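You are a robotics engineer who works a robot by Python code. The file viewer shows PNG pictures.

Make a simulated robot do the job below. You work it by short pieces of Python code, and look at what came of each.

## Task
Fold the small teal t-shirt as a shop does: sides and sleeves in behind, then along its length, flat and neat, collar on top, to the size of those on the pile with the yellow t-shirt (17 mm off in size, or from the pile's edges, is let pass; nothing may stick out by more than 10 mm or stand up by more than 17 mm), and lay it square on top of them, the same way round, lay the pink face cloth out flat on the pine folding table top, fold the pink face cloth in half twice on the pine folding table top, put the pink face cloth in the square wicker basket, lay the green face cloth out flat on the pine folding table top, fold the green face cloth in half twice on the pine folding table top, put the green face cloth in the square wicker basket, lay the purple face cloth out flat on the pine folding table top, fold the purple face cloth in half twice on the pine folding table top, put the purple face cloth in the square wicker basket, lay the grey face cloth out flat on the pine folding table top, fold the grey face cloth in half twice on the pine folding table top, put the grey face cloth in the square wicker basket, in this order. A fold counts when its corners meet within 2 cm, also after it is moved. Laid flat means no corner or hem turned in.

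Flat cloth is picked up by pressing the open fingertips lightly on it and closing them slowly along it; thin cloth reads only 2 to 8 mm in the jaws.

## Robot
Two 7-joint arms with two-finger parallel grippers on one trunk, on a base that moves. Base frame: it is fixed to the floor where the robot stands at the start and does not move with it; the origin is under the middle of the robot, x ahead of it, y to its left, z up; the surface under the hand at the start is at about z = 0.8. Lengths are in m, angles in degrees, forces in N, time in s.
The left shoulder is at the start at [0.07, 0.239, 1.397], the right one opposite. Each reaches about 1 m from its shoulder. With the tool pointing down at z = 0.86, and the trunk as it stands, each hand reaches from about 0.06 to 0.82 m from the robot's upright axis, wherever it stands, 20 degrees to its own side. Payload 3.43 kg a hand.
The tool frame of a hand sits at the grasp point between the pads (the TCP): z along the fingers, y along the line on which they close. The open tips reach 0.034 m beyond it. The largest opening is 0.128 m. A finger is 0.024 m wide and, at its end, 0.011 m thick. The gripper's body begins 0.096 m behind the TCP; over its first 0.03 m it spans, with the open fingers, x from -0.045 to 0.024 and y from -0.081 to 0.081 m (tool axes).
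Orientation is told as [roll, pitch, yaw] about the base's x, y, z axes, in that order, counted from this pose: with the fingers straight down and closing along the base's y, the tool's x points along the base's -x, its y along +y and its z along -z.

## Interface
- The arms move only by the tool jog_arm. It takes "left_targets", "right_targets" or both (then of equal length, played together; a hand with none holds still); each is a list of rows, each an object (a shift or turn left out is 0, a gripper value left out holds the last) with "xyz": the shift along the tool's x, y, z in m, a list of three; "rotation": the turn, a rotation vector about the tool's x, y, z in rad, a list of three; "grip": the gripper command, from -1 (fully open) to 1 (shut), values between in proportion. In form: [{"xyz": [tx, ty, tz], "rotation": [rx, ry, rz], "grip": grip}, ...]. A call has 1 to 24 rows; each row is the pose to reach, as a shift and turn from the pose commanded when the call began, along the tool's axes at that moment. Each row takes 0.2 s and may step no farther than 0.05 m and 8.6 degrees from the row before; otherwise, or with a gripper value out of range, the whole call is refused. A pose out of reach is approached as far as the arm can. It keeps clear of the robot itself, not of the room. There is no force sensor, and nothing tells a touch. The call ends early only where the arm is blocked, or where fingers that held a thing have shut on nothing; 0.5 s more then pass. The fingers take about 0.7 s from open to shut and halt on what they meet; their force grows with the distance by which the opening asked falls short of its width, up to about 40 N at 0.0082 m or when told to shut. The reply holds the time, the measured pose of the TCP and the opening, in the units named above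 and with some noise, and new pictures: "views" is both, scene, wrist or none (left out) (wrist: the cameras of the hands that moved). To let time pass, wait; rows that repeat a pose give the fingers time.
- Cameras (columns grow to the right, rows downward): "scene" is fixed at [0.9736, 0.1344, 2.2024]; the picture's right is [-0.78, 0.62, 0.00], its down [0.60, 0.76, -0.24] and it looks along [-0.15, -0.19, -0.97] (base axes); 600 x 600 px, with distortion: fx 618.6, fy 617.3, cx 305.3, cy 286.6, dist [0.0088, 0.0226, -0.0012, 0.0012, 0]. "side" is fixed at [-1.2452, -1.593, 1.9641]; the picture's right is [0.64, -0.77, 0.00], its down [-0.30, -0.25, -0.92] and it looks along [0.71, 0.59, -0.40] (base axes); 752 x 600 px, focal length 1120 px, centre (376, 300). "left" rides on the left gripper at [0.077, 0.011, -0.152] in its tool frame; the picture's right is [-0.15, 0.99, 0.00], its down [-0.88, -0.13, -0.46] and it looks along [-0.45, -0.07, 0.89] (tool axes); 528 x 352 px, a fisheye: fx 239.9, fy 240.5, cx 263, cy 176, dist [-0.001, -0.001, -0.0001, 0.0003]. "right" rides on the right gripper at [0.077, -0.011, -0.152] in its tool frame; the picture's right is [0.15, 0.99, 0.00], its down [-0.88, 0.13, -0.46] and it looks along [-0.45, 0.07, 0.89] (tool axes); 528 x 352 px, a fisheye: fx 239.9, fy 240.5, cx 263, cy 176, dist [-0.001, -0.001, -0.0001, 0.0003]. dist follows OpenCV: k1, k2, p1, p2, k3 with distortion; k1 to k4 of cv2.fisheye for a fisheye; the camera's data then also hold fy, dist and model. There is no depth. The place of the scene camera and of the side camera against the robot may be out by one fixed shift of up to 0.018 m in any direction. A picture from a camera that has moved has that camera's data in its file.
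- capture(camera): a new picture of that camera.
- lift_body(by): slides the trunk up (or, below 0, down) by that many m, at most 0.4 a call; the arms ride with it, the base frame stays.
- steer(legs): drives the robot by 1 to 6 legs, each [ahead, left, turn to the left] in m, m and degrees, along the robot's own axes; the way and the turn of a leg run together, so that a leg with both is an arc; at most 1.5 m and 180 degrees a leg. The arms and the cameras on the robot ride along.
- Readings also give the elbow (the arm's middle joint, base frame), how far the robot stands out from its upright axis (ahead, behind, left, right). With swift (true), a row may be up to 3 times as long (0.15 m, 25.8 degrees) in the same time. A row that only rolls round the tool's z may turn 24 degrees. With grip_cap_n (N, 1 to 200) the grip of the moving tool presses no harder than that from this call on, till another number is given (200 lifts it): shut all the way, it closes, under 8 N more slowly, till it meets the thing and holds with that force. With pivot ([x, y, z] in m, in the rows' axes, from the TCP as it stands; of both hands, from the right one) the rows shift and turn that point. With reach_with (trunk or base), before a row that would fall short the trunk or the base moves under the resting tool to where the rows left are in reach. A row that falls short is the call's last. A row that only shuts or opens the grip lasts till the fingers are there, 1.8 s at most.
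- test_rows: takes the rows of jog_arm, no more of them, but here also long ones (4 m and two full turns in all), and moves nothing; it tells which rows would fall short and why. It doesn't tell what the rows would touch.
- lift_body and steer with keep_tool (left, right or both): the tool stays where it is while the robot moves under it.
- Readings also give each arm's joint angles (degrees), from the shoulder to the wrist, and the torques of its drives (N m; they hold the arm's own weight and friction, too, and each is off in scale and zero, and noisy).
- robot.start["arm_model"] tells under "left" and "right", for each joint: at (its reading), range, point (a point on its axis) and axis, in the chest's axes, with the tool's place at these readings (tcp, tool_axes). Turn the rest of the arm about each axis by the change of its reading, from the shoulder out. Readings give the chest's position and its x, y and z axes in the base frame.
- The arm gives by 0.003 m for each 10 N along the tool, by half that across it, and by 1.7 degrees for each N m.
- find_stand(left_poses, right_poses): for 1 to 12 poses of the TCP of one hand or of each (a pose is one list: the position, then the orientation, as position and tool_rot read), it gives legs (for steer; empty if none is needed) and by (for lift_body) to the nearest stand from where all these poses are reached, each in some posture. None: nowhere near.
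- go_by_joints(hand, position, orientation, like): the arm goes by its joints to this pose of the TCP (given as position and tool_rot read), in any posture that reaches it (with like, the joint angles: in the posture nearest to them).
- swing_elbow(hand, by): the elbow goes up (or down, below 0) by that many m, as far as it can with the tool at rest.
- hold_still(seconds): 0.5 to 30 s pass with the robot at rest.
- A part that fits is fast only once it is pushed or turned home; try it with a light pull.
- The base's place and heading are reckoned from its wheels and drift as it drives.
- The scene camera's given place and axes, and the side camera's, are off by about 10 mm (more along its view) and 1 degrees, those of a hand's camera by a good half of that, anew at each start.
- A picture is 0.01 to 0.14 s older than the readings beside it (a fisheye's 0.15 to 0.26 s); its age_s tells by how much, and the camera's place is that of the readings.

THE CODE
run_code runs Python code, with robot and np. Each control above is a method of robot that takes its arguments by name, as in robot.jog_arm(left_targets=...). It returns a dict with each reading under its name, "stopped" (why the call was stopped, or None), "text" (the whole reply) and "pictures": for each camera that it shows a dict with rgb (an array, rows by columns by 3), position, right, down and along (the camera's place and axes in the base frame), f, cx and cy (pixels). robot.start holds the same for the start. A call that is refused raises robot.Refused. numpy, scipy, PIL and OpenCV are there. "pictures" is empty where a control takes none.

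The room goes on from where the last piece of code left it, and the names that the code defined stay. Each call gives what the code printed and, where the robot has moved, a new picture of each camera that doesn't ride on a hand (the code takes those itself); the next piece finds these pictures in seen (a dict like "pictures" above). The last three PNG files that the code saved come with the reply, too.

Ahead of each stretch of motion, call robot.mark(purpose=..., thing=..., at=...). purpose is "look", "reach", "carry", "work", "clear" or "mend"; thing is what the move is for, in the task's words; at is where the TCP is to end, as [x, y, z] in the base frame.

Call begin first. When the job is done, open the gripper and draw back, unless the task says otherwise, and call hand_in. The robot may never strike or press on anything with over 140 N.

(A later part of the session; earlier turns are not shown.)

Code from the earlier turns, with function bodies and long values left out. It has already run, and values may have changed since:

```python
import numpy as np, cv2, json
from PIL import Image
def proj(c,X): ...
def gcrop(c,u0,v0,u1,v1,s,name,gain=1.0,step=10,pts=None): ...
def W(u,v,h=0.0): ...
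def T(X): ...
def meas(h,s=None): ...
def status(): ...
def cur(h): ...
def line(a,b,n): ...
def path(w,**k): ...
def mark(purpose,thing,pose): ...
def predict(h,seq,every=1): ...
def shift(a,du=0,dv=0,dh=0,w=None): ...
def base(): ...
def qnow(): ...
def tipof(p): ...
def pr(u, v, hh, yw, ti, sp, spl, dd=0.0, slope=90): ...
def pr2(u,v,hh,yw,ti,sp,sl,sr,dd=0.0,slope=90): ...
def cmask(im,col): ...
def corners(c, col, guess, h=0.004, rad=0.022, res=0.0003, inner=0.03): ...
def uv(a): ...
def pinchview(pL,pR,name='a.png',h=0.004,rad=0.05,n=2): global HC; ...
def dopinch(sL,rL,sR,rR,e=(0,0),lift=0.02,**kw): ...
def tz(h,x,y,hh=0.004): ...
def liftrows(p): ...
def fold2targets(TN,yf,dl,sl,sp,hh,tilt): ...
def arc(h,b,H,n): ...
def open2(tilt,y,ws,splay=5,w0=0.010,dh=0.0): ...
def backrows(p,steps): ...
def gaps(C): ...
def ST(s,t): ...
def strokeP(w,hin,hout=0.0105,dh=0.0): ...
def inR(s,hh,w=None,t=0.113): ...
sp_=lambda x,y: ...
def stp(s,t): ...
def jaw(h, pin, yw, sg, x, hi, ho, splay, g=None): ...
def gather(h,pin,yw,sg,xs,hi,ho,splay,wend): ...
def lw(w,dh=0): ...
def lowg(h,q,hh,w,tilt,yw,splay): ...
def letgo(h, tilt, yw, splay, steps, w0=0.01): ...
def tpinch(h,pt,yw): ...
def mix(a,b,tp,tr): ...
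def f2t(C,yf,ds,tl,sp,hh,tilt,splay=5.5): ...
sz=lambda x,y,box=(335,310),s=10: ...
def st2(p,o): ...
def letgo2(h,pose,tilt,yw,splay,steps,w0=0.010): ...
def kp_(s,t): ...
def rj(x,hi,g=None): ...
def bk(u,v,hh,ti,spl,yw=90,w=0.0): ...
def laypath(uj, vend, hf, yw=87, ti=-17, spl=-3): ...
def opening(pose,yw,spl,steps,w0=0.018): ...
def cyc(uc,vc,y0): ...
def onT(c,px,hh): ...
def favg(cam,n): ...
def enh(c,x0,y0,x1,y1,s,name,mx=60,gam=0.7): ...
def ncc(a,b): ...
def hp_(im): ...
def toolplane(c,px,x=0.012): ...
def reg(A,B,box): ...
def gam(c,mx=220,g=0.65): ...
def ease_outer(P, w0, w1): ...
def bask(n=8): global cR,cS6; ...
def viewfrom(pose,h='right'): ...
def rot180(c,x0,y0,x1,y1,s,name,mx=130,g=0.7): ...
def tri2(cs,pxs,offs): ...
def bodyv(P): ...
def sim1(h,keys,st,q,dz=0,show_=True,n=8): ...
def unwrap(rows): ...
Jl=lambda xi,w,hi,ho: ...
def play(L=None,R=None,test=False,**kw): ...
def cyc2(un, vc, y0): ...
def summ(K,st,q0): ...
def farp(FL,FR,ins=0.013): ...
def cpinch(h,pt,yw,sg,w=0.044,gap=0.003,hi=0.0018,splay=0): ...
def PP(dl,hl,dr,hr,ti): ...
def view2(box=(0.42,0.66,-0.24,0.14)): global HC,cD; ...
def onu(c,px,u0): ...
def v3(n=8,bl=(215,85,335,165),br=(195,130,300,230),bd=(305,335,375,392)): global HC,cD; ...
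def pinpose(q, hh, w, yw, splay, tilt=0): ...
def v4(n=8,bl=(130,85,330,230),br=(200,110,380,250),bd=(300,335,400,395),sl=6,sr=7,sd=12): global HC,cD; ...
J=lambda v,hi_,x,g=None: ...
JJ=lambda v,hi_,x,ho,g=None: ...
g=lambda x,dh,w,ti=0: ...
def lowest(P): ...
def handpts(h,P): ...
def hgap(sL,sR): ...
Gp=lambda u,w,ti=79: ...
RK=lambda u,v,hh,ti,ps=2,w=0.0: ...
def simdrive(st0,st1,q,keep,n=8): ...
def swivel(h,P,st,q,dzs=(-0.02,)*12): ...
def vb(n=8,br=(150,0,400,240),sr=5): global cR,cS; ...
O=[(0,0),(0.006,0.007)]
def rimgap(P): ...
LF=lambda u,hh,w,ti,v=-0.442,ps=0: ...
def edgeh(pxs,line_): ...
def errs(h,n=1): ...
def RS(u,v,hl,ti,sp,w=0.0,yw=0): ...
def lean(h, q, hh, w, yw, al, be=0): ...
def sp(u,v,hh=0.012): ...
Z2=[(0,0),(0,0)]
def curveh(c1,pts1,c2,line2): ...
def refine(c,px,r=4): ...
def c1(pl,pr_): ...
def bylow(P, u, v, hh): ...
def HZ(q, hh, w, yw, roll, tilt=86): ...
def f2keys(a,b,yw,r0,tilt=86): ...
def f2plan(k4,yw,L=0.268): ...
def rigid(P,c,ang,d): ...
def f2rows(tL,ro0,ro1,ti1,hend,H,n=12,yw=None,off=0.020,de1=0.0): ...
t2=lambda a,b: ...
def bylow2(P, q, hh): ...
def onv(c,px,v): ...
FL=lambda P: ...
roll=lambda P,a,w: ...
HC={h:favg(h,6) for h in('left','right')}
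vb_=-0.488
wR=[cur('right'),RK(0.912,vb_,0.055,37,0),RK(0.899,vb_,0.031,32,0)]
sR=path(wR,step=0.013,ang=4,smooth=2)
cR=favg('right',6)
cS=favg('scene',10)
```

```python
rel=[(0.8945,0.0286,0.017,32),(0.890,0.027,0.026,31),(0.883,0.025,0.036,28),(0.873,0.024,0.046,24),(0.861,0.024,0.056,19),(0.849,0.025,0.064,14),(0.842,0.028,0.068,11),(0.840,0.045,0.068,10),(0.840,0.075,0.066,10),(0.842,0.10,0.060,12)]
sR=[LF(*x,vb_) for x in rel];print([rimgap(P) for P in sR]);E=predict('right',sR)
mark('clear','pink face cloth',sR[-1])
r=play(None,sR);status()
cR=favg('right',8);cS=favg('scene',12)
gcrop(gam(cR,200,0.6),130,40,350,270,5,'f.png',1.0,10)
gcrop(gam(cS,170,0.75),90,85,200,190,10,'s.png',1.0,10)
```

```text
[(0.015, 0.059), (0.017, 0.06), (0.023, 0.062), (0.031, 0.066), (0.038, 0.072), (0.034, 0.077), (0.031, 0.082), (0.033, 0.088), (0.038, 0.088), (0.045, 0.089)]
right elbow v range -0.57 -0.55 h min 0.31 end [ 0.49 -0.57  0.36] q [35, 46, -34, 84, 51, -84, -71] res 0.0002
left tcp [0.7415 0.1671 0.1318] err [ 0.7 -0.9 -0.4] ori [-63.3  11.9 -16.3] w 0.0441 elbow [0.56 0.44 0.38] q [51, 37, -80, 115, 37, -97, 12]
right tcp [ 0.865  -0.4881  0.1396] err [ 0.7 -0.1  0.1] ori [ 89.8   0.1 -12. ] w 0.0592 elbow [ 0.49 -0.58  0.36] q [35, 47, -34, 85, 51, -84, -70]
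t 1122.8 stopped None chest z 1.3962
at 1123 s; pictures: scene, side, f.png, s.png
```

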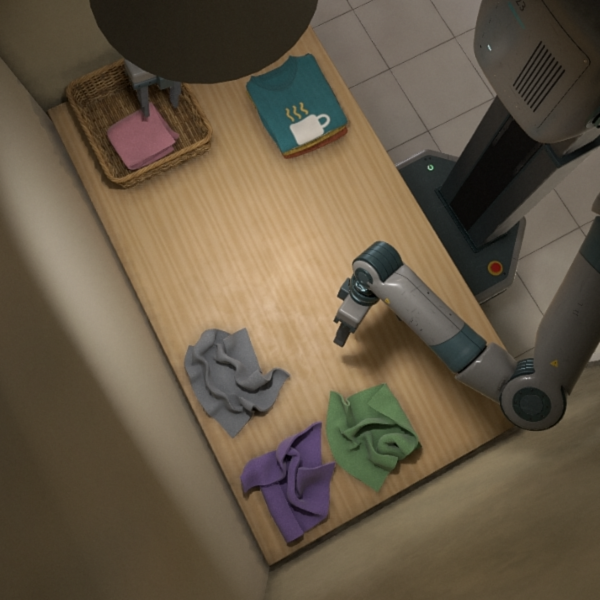

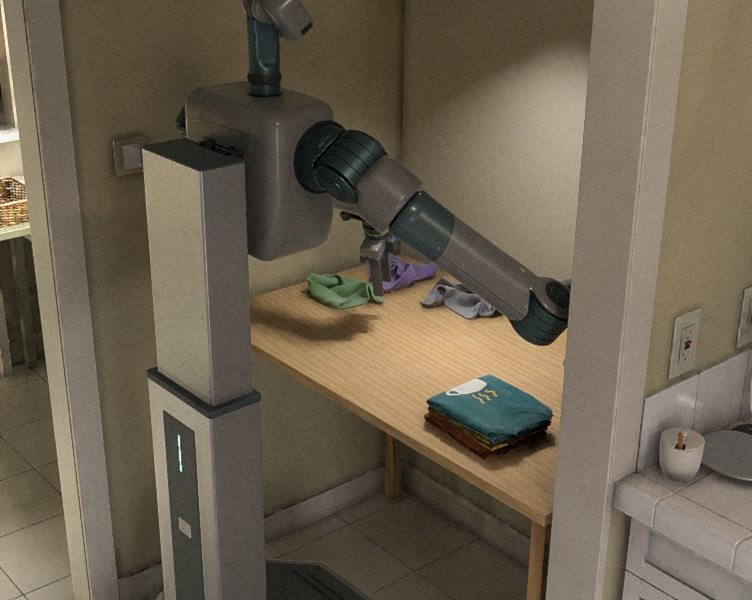

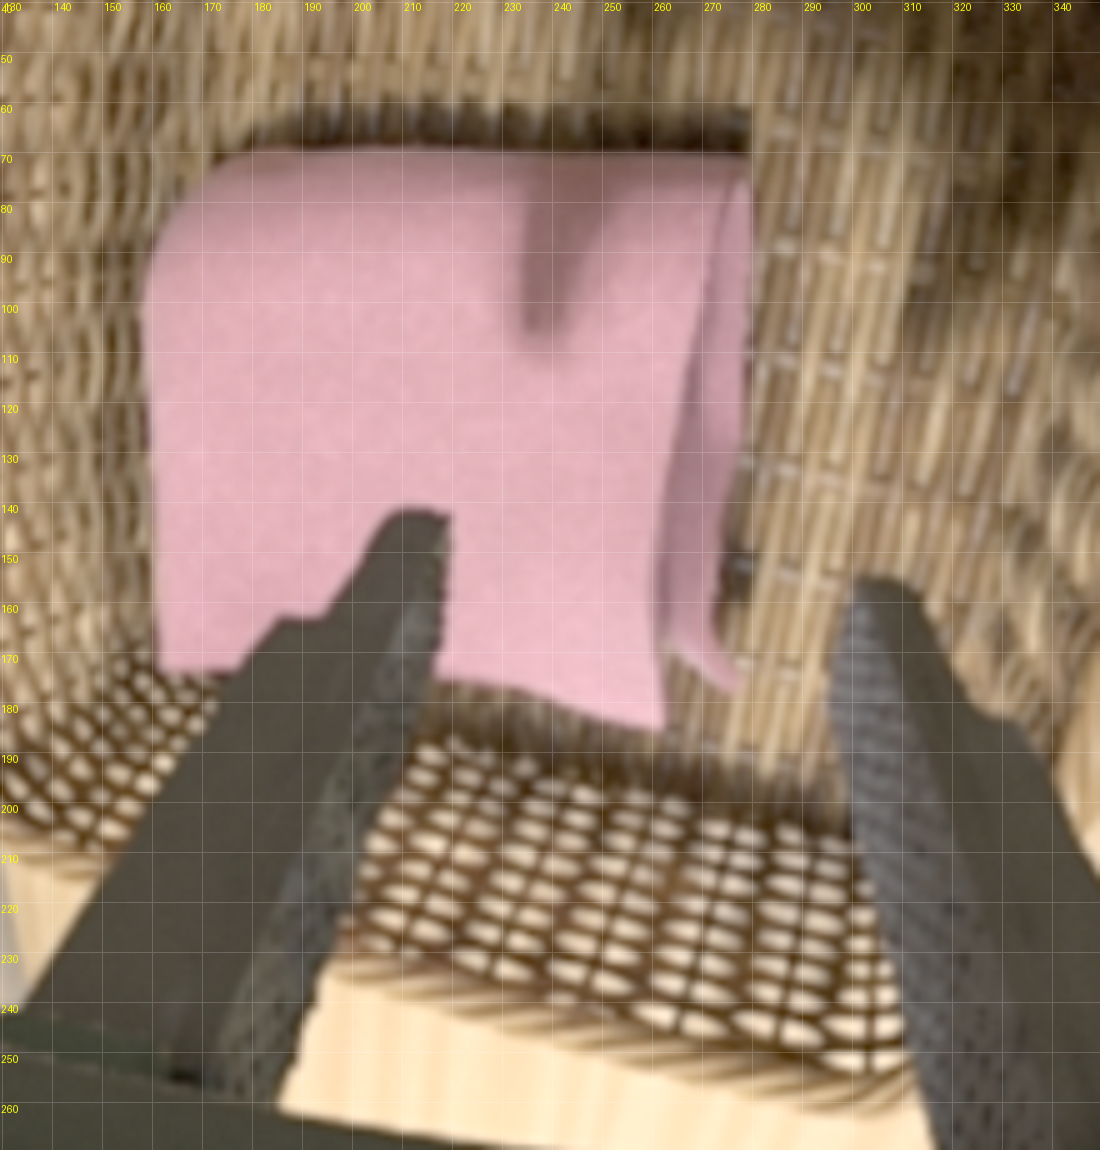

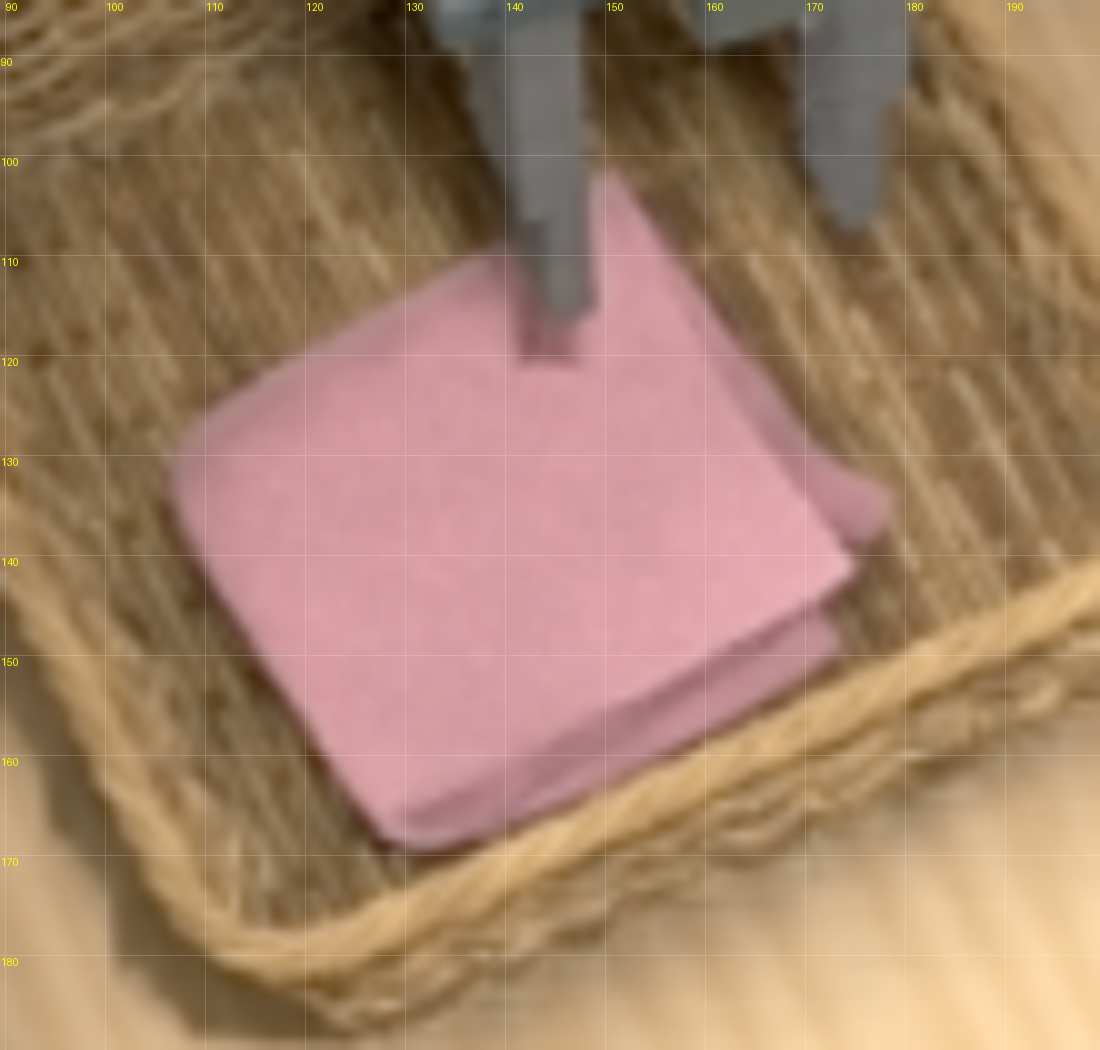

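```python
k1=tri2([cR,cS],[(276.7,178.3),(178.3,134.7)],O);k4=tri2([cR,cS],[(262.3,185.5),(174.7,141.3)],O)
print('k1',k1,'k4',k4)
print('near right',tri2([cR,cS],[(279,73),(150.5,101.5)],O))
print('far left',tri2([cR,cS],[(161.5,173.5),(127,166.5)],O))
for hh in(0.010,0.02,0.03): X=onT(cS,(173.5,149),hh)-np.array([*O[1],0]);print(hh,X.round(4),proj(cR,W(*X)).round(1))
cS=favg('scene',40);cR=favg('right',20)
gcrop(gam(cS,165,0.9),150,115,190,165,20,'s.png',1.0,5)
gcrop(gam(cR,200,0.8),235,130,295,200,15,'f.png',1.0,5)
```

```text
k1 (array([ 0.8581, -0.4455,  0.0406]), [0.0001, 0.0001]) k4 (array([ 0.8727, -0.4332,  0.0419]), [0.0005, 0.0005])
near right (array([ 0.8779, -0.5576,  0.0366]), [0.002, 0.002])
far left (array([ 0.9996, -0.4213,  0.0522]), [0.0006, 0.0006])
0.01 [ 0.8833 -0.4333  0.01  ] [[258.9 171.8]]
0.02 [ 0.8837 -0.4281  0.02  ] [[256.3 178.8]]
0.03 [ 0.884  -0.4229  0.03  ] [[253.6 186.1]]
at 1123 s; pictures: s.png, f.png
```

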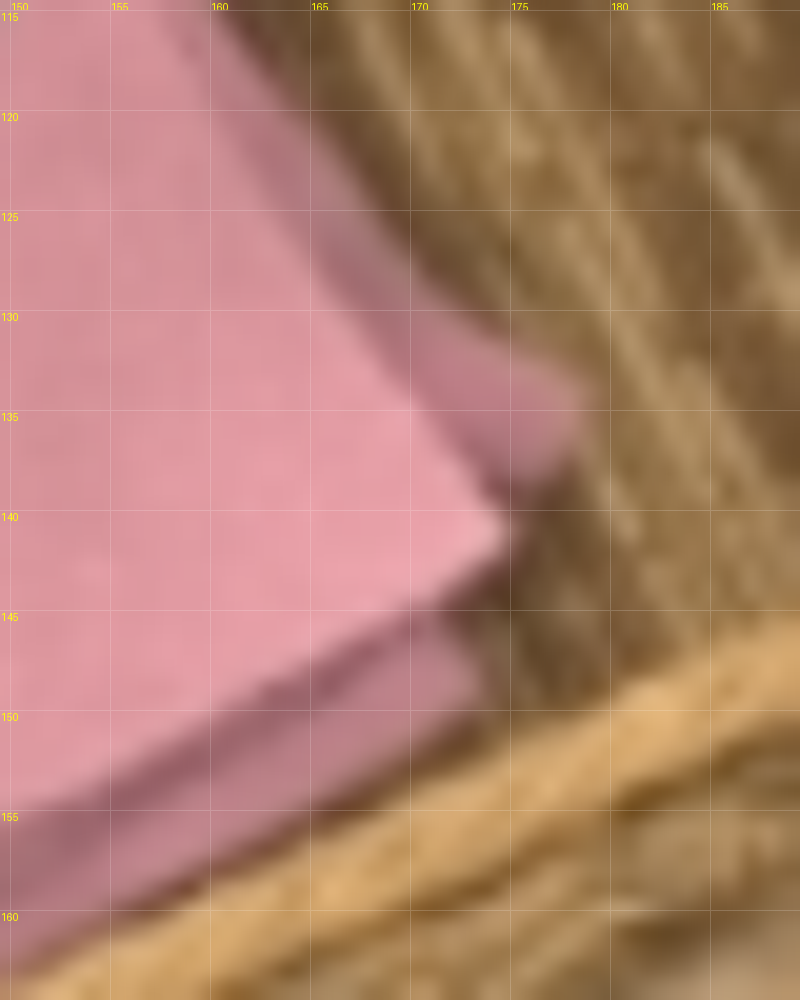

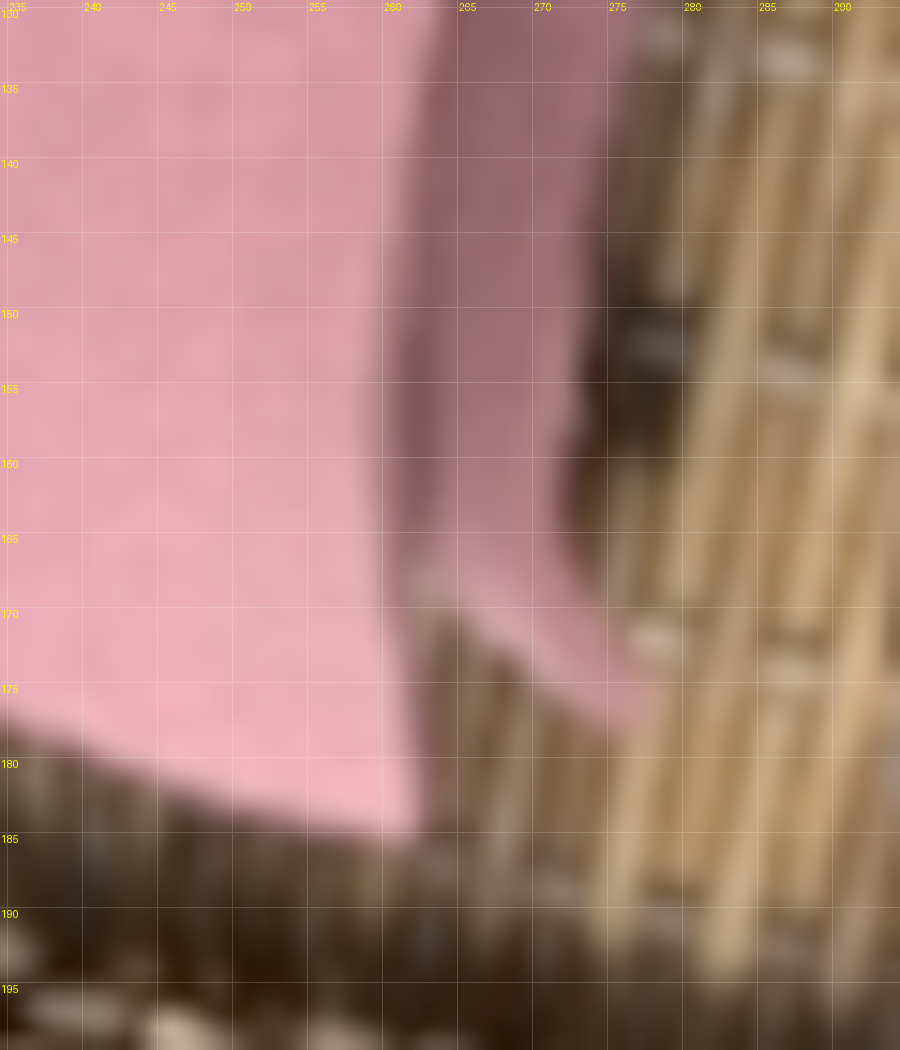

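```python
def camof(h,P):
    c=dict(favg.__globals__['cR'] if h=='right' else HC['left']);return c
pm,Rm=meas('right');cpos=Rm.T@(cR['position']-pm);cax={k:Rm.T@cR[k] for k in('right','down','along')}
def vcam(P):
    c=dict(cR);c['position']=P[0]+P[1]@cpos
    for k in cax: c[k]=P[1]@cax[k]
    return c
q0=qnow()['right']
for x in [(0.87,-0.375,0.125,55,-20),(0.87,-0.39,0.115,55,-15),(0.86,-0.40,0.11,50,-10),(0.86,-0.39,0.105,55,-10),(0.86,-0.38,0.11,55,-25)]:
    P=RK(*x,0.06);c=vcam(P);cp_=T(c['position']);d=np.array([0.868,-0.44,0.02])-cp_
    print(x,'cam',cp_.round(3),'dist',np.linalg.norm(d).round(3),'elev',np.degrees(np.arcsin(-d[2]/np.linalg.norm(d))).round(0),'px',proj(c,W(0.868,-0.44,0.02)).round(0),'rim px',proj(c,W(0.782,-0.44,0.09)).round(0),rimgap(P))
    sim1('right',[('c',cur('right')),('m',RK(0.87,-0.44,0.14,35,x[4]/2,0.06)),('P',P)],base(),q0.copy())
```

```text
(0.87, -0.375, 0.125, 55, -20) cam [ 0.714 -0.4    0.232] dist 0.265 elev 53.0 px [[336.  92.]] rim px [[377.  67.]] (0.037, -0.001)
   c      el [ 0.49 -0.57  0.36] ev -0.57 -0.57 wrist(chest) [ 0.59 -0.46 -0.23] q [35, 46, -34, 84, 51, -83, -71] 
   m      el [ 0.43 -0.58  0.33] ev -0.58 -0.58 wrist(chest) [ 0.5  -0.38 -0.24] q [21, 47, -30, 107, 27, -74, -44] 
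   P      el [ 0.39 -0.5   0.25] ev -0.57 -0.5 wrist(chest) [ 0.44 -0.27 -0.32] q [12, 34, -34, 110, -13, -72, -26] 
(0.87, -0.39, 0.115, 55, -15) cam [ 0.717 -0.429  0.222] dist 0.252 elev 53.0 px [[334. 105.]] rim px [[379. 100.]] (0.028, 0.001)
   c      el [ 0.49 -0.57  0.36] ev -0.57 -0.57 wrist(chest) [ 0.59 -0.46 -0.23] q [35, 46, -34, 84, 51, -83, -71] 
   m      el [ 0.42 -0.58  0.33] ev -0.59 -0.58 wrist(chest) [ 0.5  -0.39 -0.24] q [21, 48, -30, 107, 29, -72, -47] 
   P      el [ 0.37 -0.52  0.25] ev -0.58 -0.52 wrist(chest) [ 0.44 -0.3  -0.33] q [9, 36, -30, 109, -9, -64, -30] 
(0.86, -0.4, 0.11, 50, -10) cam [ 0.72  -0.454  0.228] dist 0.256 elev 55.0 px [[320. 111.]] rim px [[366. 126.]] (0.022, -0.001)
   c      el [ 0.49 -0.57  0.36] ev -0.57 -0.57 wrist(chest) [ 0.59 -0.46 -0.23] q [35, 46, -34, 84, 51, -83, -71] 
   m      el [ 0.42 -0.59  0.33] ev -0.59 -0.58 wrist(chest) [ 0.49 -0.39 -0.24] q [21, 49, -30, 106, 31, -71, -50] 
   P      el [ 0.37 -0.54  0.27] ev -0.58 -0.54 wrist(chest) [ 0.44 -0.33 -0.32] q [9, 41, -29, 110, 2, -62, -36] 
(0.86, -0.39, 0.105, 55, -10) cam [ 0.711 -0.442  0.212] dist 0.248 elev 51.0 px [[324. 104.]] rim px [[362. 110.]] (0.015, -0.003)
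   c      el [ 0.49 -0.57  0.36] ev -0.57 -0.57 wrist(chest) [ 0.59 -0.46 -0.23] q [35, 46, -34, 84, 51, -83, -71] 
   m      el [ 0.42 -0.59  0.33] ev -0.59 -0.58 wrist(chest) [ 0.49 -0.39 -0.24] q [21, 49, -30, 106, 31, -71, -50] 
   P      el [ 0.35 -0.53  0.26] ev -0.58 -0.53 wrist(chest) [ 0.42 -0.32 -0.34] q [6, 38, -28, 110, -7, -58, -34] 
(0.86, -0.38, 0.11, 55, -25) cam [ 0.702 -0.392  0.217] dist 0.262 elev 49.0 px [[316.  97.]] rim px [[345.  63.]] (0.02, -0.003)
   c      el [ 0.49 -0.57  0.36] ev -0.57 -0.57 wrist(chest) [ 0.59 -0.46 -0.23] q [35, 46, -34, 84, 51, -83, -71] 
   m      el [ 0.43 -0.58  0.32] ev -0.58 -0.58 wrist(chest) [ 0.5  -0.37 -0.24] q [22, 46, -31, 107, 26, -76, -42] 
   P      el [ 0.39 -0.49  0.24] ev -0.57 -0.49 wrist(chest) [ 0.44 -0.25 -0.33] q [12, 33, -35, 109, -16, -75, -21]
at 1123 s; pictures: none, as the robot has not moved
```

```python
for x in [(0.865,-0.395,0.125,60,-45),(0.855,-0.385,0.122,62,-45),(0.85,-0.39,0.12,60,-38),(0.84,-0.385,0.122,62,-38)]:
    P=RK(*x,0.02);c=vcam(P);cp_=T(c['position']);d=np.array([0.868,-0.44,0.02])-cp_
    print(x,'cam',cp_.round(3),'dist',np.linalg.norm(d).round(3),'elev',np.degrees(np.arcsin(-d[2]/np.linalg.norm(d))).round(0),'px',proj(c,W(0.868,-0.44,0.02)).round(0),'rim px',proj(c,W(0.79,-0.395,0.09)).round(0),rimgap(P))
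    sim1('right',[('c',cur('right')),('m',RK(0.865,-0.44,0.145,33,x[4]/2,0.04)),('P',P)],base(),q0.copy())
```

```text
(0.865, -0.395, 0.125, 60, -45) cam [ 0.707 -0.346  0.219] dist 0.273 elev 47.0 px [[328. 119.]] rim px [[354. 120.]] (0.03, 0.014)
   c      el [ 0.49 -0.57  0.36] ev -0.57 -0.57 wrist(chest) [ 0.59 -0.46 -0.23] q [35, 46, -34, 84, 51, -83, -71] 
   m      el [ 0.45 -0.56  0.32] ev -0.58 -0.56 wrist(chest) [ 0.51 -0.35 -0.23] q [24, 44, -32, 107, 23, -85, -33] 
   P      el [ 0.45 -0.45  0.24] ev -0.55 -0.45 wrist(chest) [ 0.48 -0.2  -0.34] q [20, 27, -43, 101, -26, -93, -7] 
(0.855, -0.385, 0.122, 62, -45) cam [ 0.694 -0.333  0.211] dist 0.279 elev 43.0 px [[321. 116.]] rim px [[336. 114.]] (0.022, 0.012)
   c      el [ 0.49 -0.57  0.36] ev -0.57 -0.57 wrist(chest) [ 0.59 -0.46 -0.23] q [35, 46, -34, 84, 51, -83, -71] 
   m      el [ 0.45 -0.56  0.32] ev -0.58 -0.56 wrist(chest) [ 0.51 -0.35 -0.23] q [24, 44, -32, 107, 23, -85, -33] 
   P      el [ 0.44 -0.45  0.24] ev -0.55 -0.45 wrist(chest) [ 0.47 -0.18 -0.35] q [19, 26, -44, 102, -30, -94, -6] 
(0.85, -0.39, 0.12, 60, -38) cam [ 0.687 -0.36   0.214] dist 0.277 elev 44.0 px [[318. 117.]] rim px [[336. 133.]] (0.031, 0.011)
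   c      el [ 0.49 -0.57  0.36] ev -0.57 -0.57 wrist(chest) [ 0.59 -0.46 -0.23] q [35, 46, -34, 84, 51, -83, -71] 
   m      el [ 0.44 -0.57  0.32] ev -0.58 -0.57 wrist(chest) [ 0.51 -0.36 -0.23] q [24, 45, -31, 107, 24, -82, -36] 
   P      el [ 0.41 -0.47  0.24] ev -0.56 -0.47 wrist(chest) [ 0.45 -0.21 -0.34] q [15, 30, -41, 106, -27, -87, -10] 
(0.84, -0.385, 0.122, 62, -38) cam [ 0.674 -0.353  0.211] dist 0.286 elev 42.0 px [[316. 117.]] rim px [[326. 131.]] (0.034, 0.012)
   c      el [ 0.49 -0.57  0.36] ev -0.57 -0.57 wrist(chest) [ 0.59 -0.46 -0.23] q [35, 46, -34, 84, 51, -83, -71] 
   m      el [ 0.44 -0.57  0.32] ev -0.58 -0.57 wrist(chest) [ 0.51 -0.36 -0.23] q [24, 45, -31, 107, 24, -82, -36] 
   P      el [ 0.4  -0.47  0.23] ev -0.56 -0.47 wrist(chest) [ 0.43 -0.2  -0.35] q [14, 29, -42, 107, -30, -88, -9]
at 1123 s; pictures: none, as the robot has not moved
```

```python
P=RK(0.857,-0.392,0.128,60,-42,0.03)
sR=path([cur('right'),RK(0.865,-0.455,0.15,25,-14,0.05),RK(0.862,-0.41,0.145,46,-32,0.035),P],step=0.03,ang=7.5);print(len(sR),np.min([rimgap(x) for x in sR],0));E=predict('right',sR)
mark('look','pink face cloth',P)
r=play(None,sR);status()
cR0=cR;cR=favg('right',20);cS=favg('scene',20)
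gcrop(gam(cR,200,0.65),220,10,380,170,7,'f.png',1.0,10)
gcrop(gam(cR,190,0.65),290,85,360,145,16,'e.png',1.0,5)
```

```text
10 [0.033 0.014]
right elbow v range -0.58 -0.47 h min 0.24 end [ 0.44 -0.47  0.24] q [19, 29, -43, 105, -26, -92, -8] res 0.0
left tcp [0.7411 0.1675 0.1319] err [ 0.3 -0.6 -0.3] ori [-63.3  11.8 -16.4] w 0.0441 elbow [0.56 0.44 0.38] q [51, 37, -80, 115, 37, -97, 12]
right tcp [ 0.8351 -0.372   0.1452] err [-0.1  0.3  0.2] ori [ 65.9 -35.3 -52.2] w 0.0302 elbow [ 0.43 -0.47  0.24] q [19, 29, -43, 106, -26, -93, -8]
t 1125.5 stopped None chest z 1.3962
at 1126 s; pictures: scene, side, f.png, e.png
```

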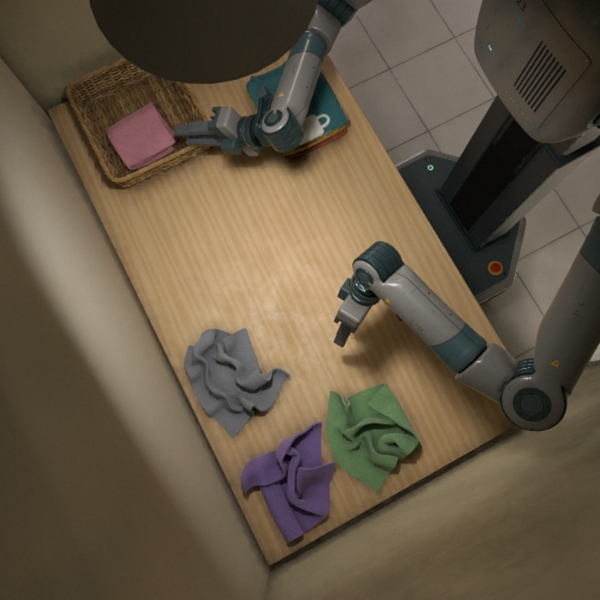

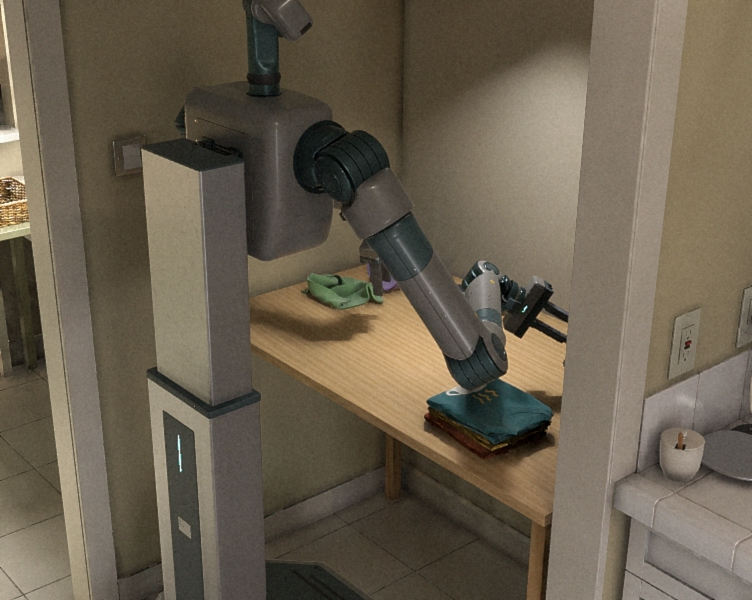

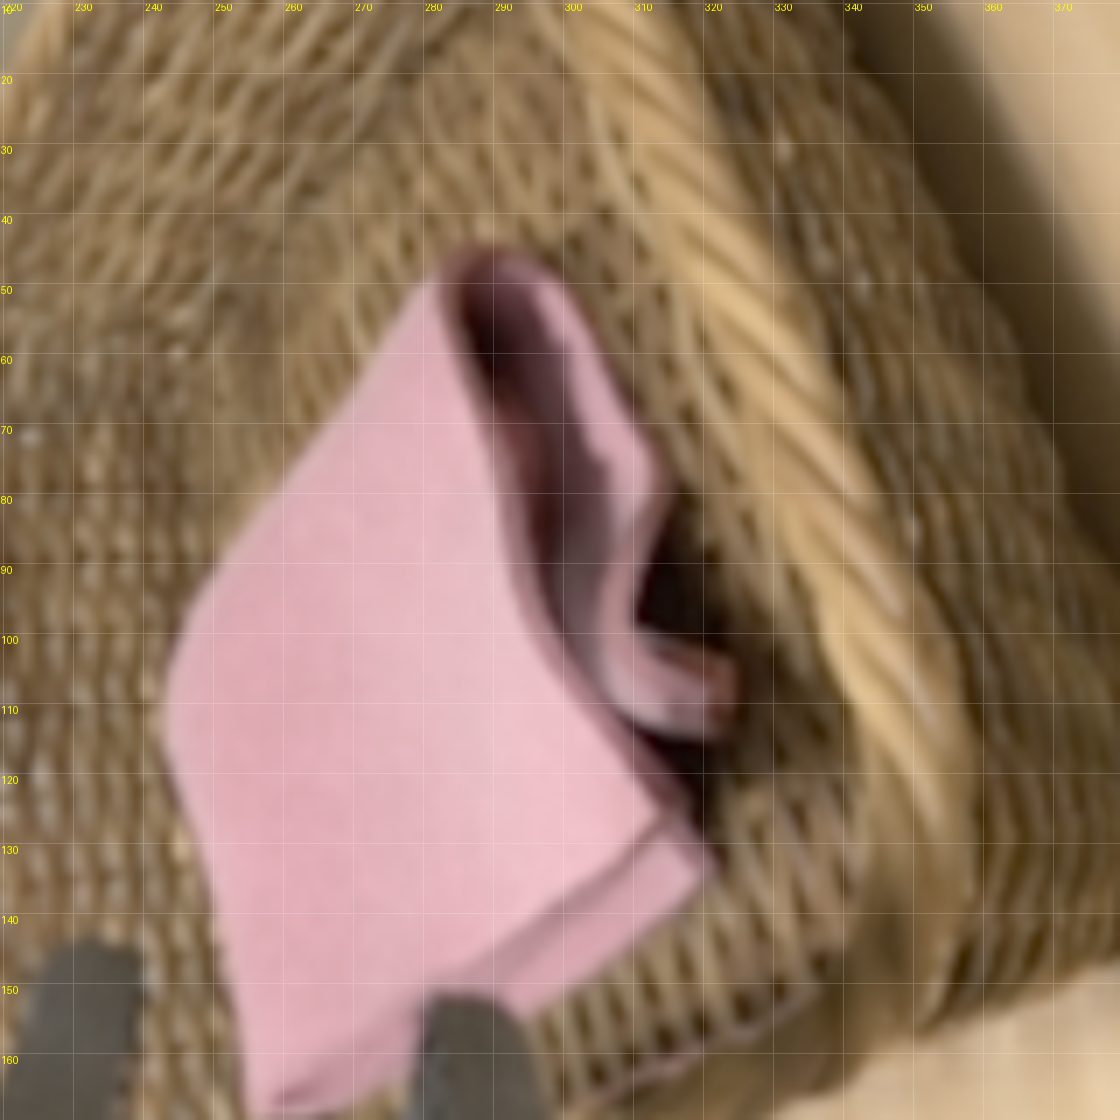

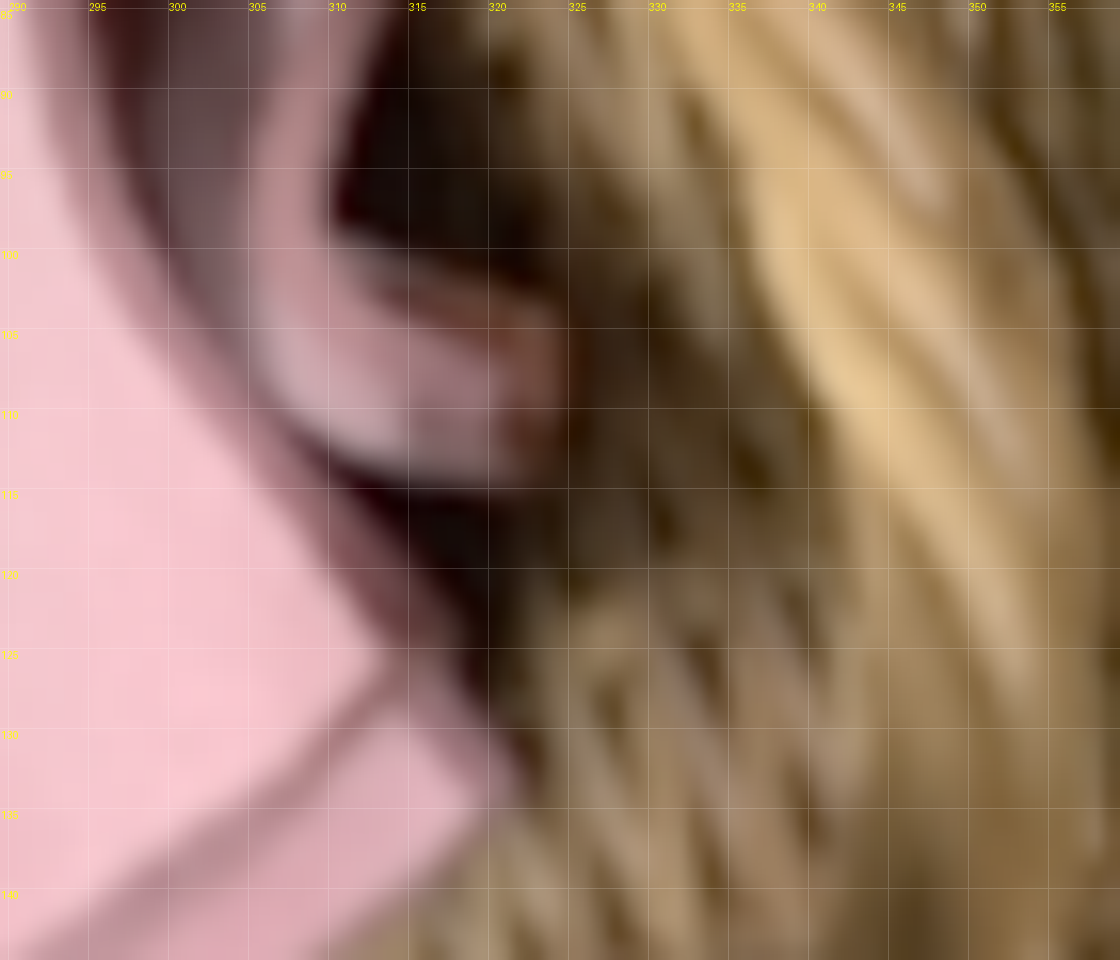

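```python
print('k1 a',tri2([cR0,cR],[(277,177),(323,105)],Z2))
print('k1 b',tri2([cR0,cR],[(276,178),(322,113)],Z2))
print('k4',tri2([cR0,cR],[(262.3,185.5),(313.5,126)],Z2))
print('k2',tri2([cR,cS],[(320,134),(173.5,149)],O))
print('arch top',tri2([cR0,cR],[(271.5,162),(307,100)],Z2))
print('hem outer curve in cR0 -> cR')
hem1=[(303,55),(308,67),(313,78),(311,86),(308.5,93),(308,99),(312,103),(317,104.5),(323,105)]
def match(c1,pts,c2,line2,hs=np.arange(0.0,0.07,0.0005)):
    Lq=np.array(line2,float);Ld=np.vstack([np.linspace(Lq[i],Lq[i+1],20) for i in range(len(Lq)-1)])
    for px in pts:
        X=np.array([onT(c1,px,h_) for h_ in hs]);p=proj(c2,np.array([W(*x) for x in X]));d=np.linalg.norm(p[:,None]-Ld[None],axis=2).min(1);i=d.argmin()
        print(px,X[i].round(4),p[i].round(1),d[i].round(1))
match(cR,hem1,cR0,[(279,75),(279,100),(277.5,130),(274,143),(273,155),(271.7,163),(273.5,170),(277.5,176)])
for px in [(323,105),(322,113),(313,78)]: print(px,[onT(cR,px,h_).round(4) for h_ in(0.008,0.015)],[proj(cR0,W(*onT(cR,px,h_))).round(1) for h_ in(0.008,0.015,0.025)])
```

```text
k1 a (array([ 0.8561, -0.4466,  0.0354]), [0.0027, 0.0027])
k1 b (array([ 0.8595, -0.4417,  0.0333]), [0.0004, 0.0004])
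k4 (array([ 0.8726, -0.4314,  0.0389]), [0.0001, 0.0001])
k2 (array([ 0.8836, -0.4268,  0.0211]), [0.0006, 0.0006])
arch top (array([ 0.8679, -0.4623,  0.0404]), [0.0012, 0.0012])
hem outer curve in cR0 -> cR
(303, 55) [ 0.8756 -0.5382  0.013 ] [279.3  89.5] 0.3
(308, 67) [ 0.8718 -0.5145  0.0165] [278.6 111.2] 0.2
(313, 78) [ 0.869  -0.4953  0.018 ] [277.9 128.4] 0.3
(311, 86) [ 0.8694 -0.4826  0.026 ] [274.5 140.9] 0.1
(308.5, 93) [ 0.8672 -0.4703  0.0365] [273.  154.7] 0.3
(308, 99) [ 0.8657 -0.461   0.042 ] [272.1 164.6] 0.1
(312, 103) [ 0.8636 -0.4551  0.04  ] [273.3 169.2] 0.0
(317, 104.5) [ 0.867  -0.4559  0.029 ] [272.1 164.1] 0.1
(323, 105) [ 0.8688 -0.4573  0.017 ] [272.5 158.9] 0.2
(323, 105) [array([ 0.8763, -0.4619,  0.008 ]), array([ 0.8704, -0.4583,  0.015 ])] [array([[268.3, 151.4]]), array([[271.6, 157.2]]), array([[276.4, 165.9]])]
(322, 113) [array([ 0.8819, -0.4536,  0.008 ]), array([ 0.8758, -0.4503,  0.015 ])] [array([[262.8, 156.7]]), array([[266.1, 162.3]]), array([[271. , 170.8]])]
(313, 78) [array([ 0.8774, -0.5024,  0.008 ]), array([ 0.8715, -0.4974,  0.015 ])] [array([[273. , 119.1]]), array([[276.4, 125.6]]), array([[281.4, 135.3]])]
at 1126 s; pictures: none, as the robot has not moved
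```

```python
def LN(u,v,hl,w=0.012,yw=-80,al=18,be=0):
    P=lean('right',(u,v),0.03,w,yw,al,be);return shift(P,dh=hl-lowest(P)[2])
q0=qnow()['right']
for yw,al,be in[(-80,18,0),(-90,20,0),(-70,18,-6)]:
    K=[('c',cur('right')),('m',LN(0.93,-0.46,0.13,yw=yw,al=al+5,be=be)),('top',LN(0.94,-0.503,0.06,yw=yw,al=al,be=be)),('p',LN(0.94,-0.503,0.0215,yw=yw,al=al,be=be)),('s',LN(0.94,-0.548,0.0215,yw=yw,al=al,be=be)),('up',LN(0.93,-0.53,0.09,yw=yw,al=al,be=be))]
    print(yw,al,be,[rimgap(P) for n,P in K],bodyv(K[4][1]).round(3));sim1('right',K,base(),q0.copy())
    c=vcam(K[4][1]);print(T(c['position']).round(3),proj(c,W(0.868,-0.475,0.02)).round(0),proj(vcam(K[5][1]),W(0.868,-0.475,0.02)).round(0))
```

```text
-80 18 0 [(0.033, 0.014), (0.138, 0.071), (0.118, 0.093), (0.08, 0.065), (0.08, 0.1), (0.125, 0.121)] -0.632
   c      el [ 0.44 -0.46  0.24] ev -0.46 -0.46 wrist(chest) [ 0.46 -0.2  -0.34] q [19, 29, -43, 105, -26, -92, -8] 
   m      el [ 0.5  -0.47  0.28] ev -0.47 -0.47 wrist(chest) [ 0.6  -0.43 -0.21] q [29, 28, -7, 85, 28, -89, -6] 
   top    el [ 0.52 -0.47  0.3 ] ev -0.47 -0.47 wrist(chest) [ 0.63 -0.47 -0.28] q [33, 28, -8, 67, 29, -81, -13] 
   p      el [ 0.52 -0.46  0.29] ev -0.47 -0.46 wrist(chest) [ 0.63 -0.47 -0.32] q [32, 26, -8, 62, 28, -76, -15] 
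   s      el [ 0.53 -0.48  0.31] ev -0.48 -0.46 wrist(chest) [ 0.63 -0.52 -0.32] q [34, 29, -7, 56, 31, -73, -20] 
   up     el [ 0.51 -0.49  0.3 ] ev -0.49 -0.48 wrist(chest) [ 0.62 -0.5  -0.25] q [32, 31, -6, 70, 31, -85, -14] 
[ 0.815 -0.569  0.169] [[382. 119.]] [[340.  84.]]
-90 20 0 [(0.033, 0.014), (0.14, 0.069), (0.112, 0.095), (0.074, 0.063), (0.074, 0.096), (0.127, 0.122)] -0.629
   c      el [ 0.44 -0.46  0.24] ev -0.46 -0.46 wrist(chest) [ 0.46 -0.2  -0.34] q [19, 29, -43, 105, -26, -92, -8] 
   m      el [ 0.5  -0.46  0.27] ev -0.46 -0.46 wrist(chest) [ 0.59 -0.43 -0.22] q [28, 25, -3, 87, 25, -89, 2] 
   top    el [ 0.51 -0.46  0.29] ev -0.46 -0.46 wrist(chest) [ 0.63 -0.47 -0.28] q [31, 26, -4, 69, 26, -81, -5] 
   p      el [ 0.51 -0.45  0.28] ev -0.46 -0.45 wrist(chest) [ 0.63 -0.47 -0.32] q [31, 25, -4, 64, 26, -75, -7] 
   s      el [ 0.52 -0.47  0.3 ] ev -0.47 -0.45 wrist(chest) [ 0.62 -0.52 -0.32] q [32, 27, -3, 58, 28, -73, -11] 
   up     el [ 0.51 -0.48  0.29] ev -0.48 -0.47 wrist(chest) [ 0.61 -0.5  -0.25] q [31, 29, -2, 72, 29, -84, -6] 
[ 0.808 -0.556  0.163] [[376.  99.]] [[330.  69.]]
-70 18 -6 [(0.033, 0.014), (0.136, 0.072), (0.106, 0.087), (0.082, 0.055), (0.082, 0.082), (0.123, 0.12)] -0.618
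   c      el [ 0.44 -0.46  0.24] ev -0.46 -0.46 wrist(chest) [ 0.46 -0.2  -0.34] q [19, 29, -43, 105, -26, -92, -8] 
   m      el [ 0.5  -0.48  0.29] ev -0.48 -0.47 wrist(chest) [ 0.6  -0.4  -0.21] q [30, 29, -12, 87, 23, -90, -10] 
   top    el [ 0.52 -0.47  0.3 ] ev -0.48 -0.47 wrist(chest) [ 0.64 -0.44 -0.28] q [33, 28, -13, 70, 24, -81, -17] 
   p      el [ 0.52 -0.46  0.29] ev -0.47 -0.46 wrist(chest) [ 0.64 -0.44 -0.32] q [32, 27, -14, 64, 24, -76, -18] 
   s      el [ 0.52 -0.48  0.3 ] ev -0.48 -0.46 wrist(chest) [ 0.63 -0.49 -0.32] q [33, 29, -13, 60, 26, -73, -22] 
   up     el [ 0.51 -0.49  0.31] ev -0.49 -0.48 wrist(chest) [ 0.62 -0.47 -0.25] q [32, 32, -12, 73, 27, -85, -18] 
[ 0.819 -0.564  0.175] [[388. 142.]] [[353. 103.]]
at 1126 s; pictures: none, as the robot has not moved
```

```python
PZ=lambda u,v,hl,w=0.012,sp=17,yw=-76:RS(u,v,hl,0,sp,w,yw)
P0=PZ(0.94,-0.503,0.0215);print(T(P0[0]).round(3),tipof(P0).round(4))
sA=path([cur('right'),PZ(0.915,-0.46,0.135,0.02,25),PZ(0.94,-0.503,0.075),PZ(0.94,-0.503,0.030)],step=0.03,ang=7.5)+[PZ(0.94,-0.503,0.024),P0,P0]
sB=line(P0,PZ(0.94,-0.548,0.0215),6)
print(len(sA),np.min([rimgap(x) for x in sA+sB],0));E=predict('right',sA+sB)
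mark('mend','pink face cloth',sB[-1])
r=play(None,sA);status();cRa=favg('right',8)
r=play(None,sB);status()
cR=favg('right',14);cS=favg('scene',20)
im=np.hstack([gam(c,190,0.6)['rgb'][20:230,230:440] for c in(cRa,cR)]);Image.fromarray(im).resize((420*3,210*3),Image.BICUBIC).save('e.png')
gcrop(gam(cR,190,0.6),250,20,440,220,5,'f.png',1.0,10)
gcrop(gam(cS,170,0.75),85,70,195,180,9,'s.png',1.0,10)
```

```text
[ 0.93  -0.505  0.058] [ 0.94  -0.503  0.025]
16 [0.042 0.015]
right elbow v range -0.49 -0.47 h min 0.24 end [ 0.54 -0.48  0.32] q [37, 30, -9, 50, 37, -73, -27] res 0.0001
left tcp [0.7408 0.1677 0.132 ] err [-0.  -0.3 -0.2] ori [-63.3  11.8 -16.4] w 0.0441 elbow [0.56 0.44 0.38] q [51, 37, -80, 115, 37, -97, 12]
right tcp [ 0.9309 -0.5056  0.0608] err [ 0.6 -0.2  3.3] ori [ 13.6   4.  -16.7] w 0.0125 elbow [ 0.52 -0.47  0.3 ] q [34, 28, -9, 60, 34, -76, -20]
t 1128.9 stopped None chest z 1.3963
left tcp [0.7411 0.1677 0.1319] err [ 0.3 -0.4 -0.3] ori [-63.3  11.8 -16.4] w 0.0441 elbow [0.56 0.44 0.38] q [51, 37, -80, 115, 37, -97, 12]
right tcp [ 0.9316 -0.5484  0.0611] err [1.3 2.1 3.6] ori [ 13.5   4.2 -16.8] w 0.0125 elbow [ 0.53 -0.49  0.32] q [36, 30, -8, 53, 37, -74, -26]
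t 1130.7 stopped None chest z 1.3962
at 1131 s; pictures: scene, side, e.png, f.png, s.png
```

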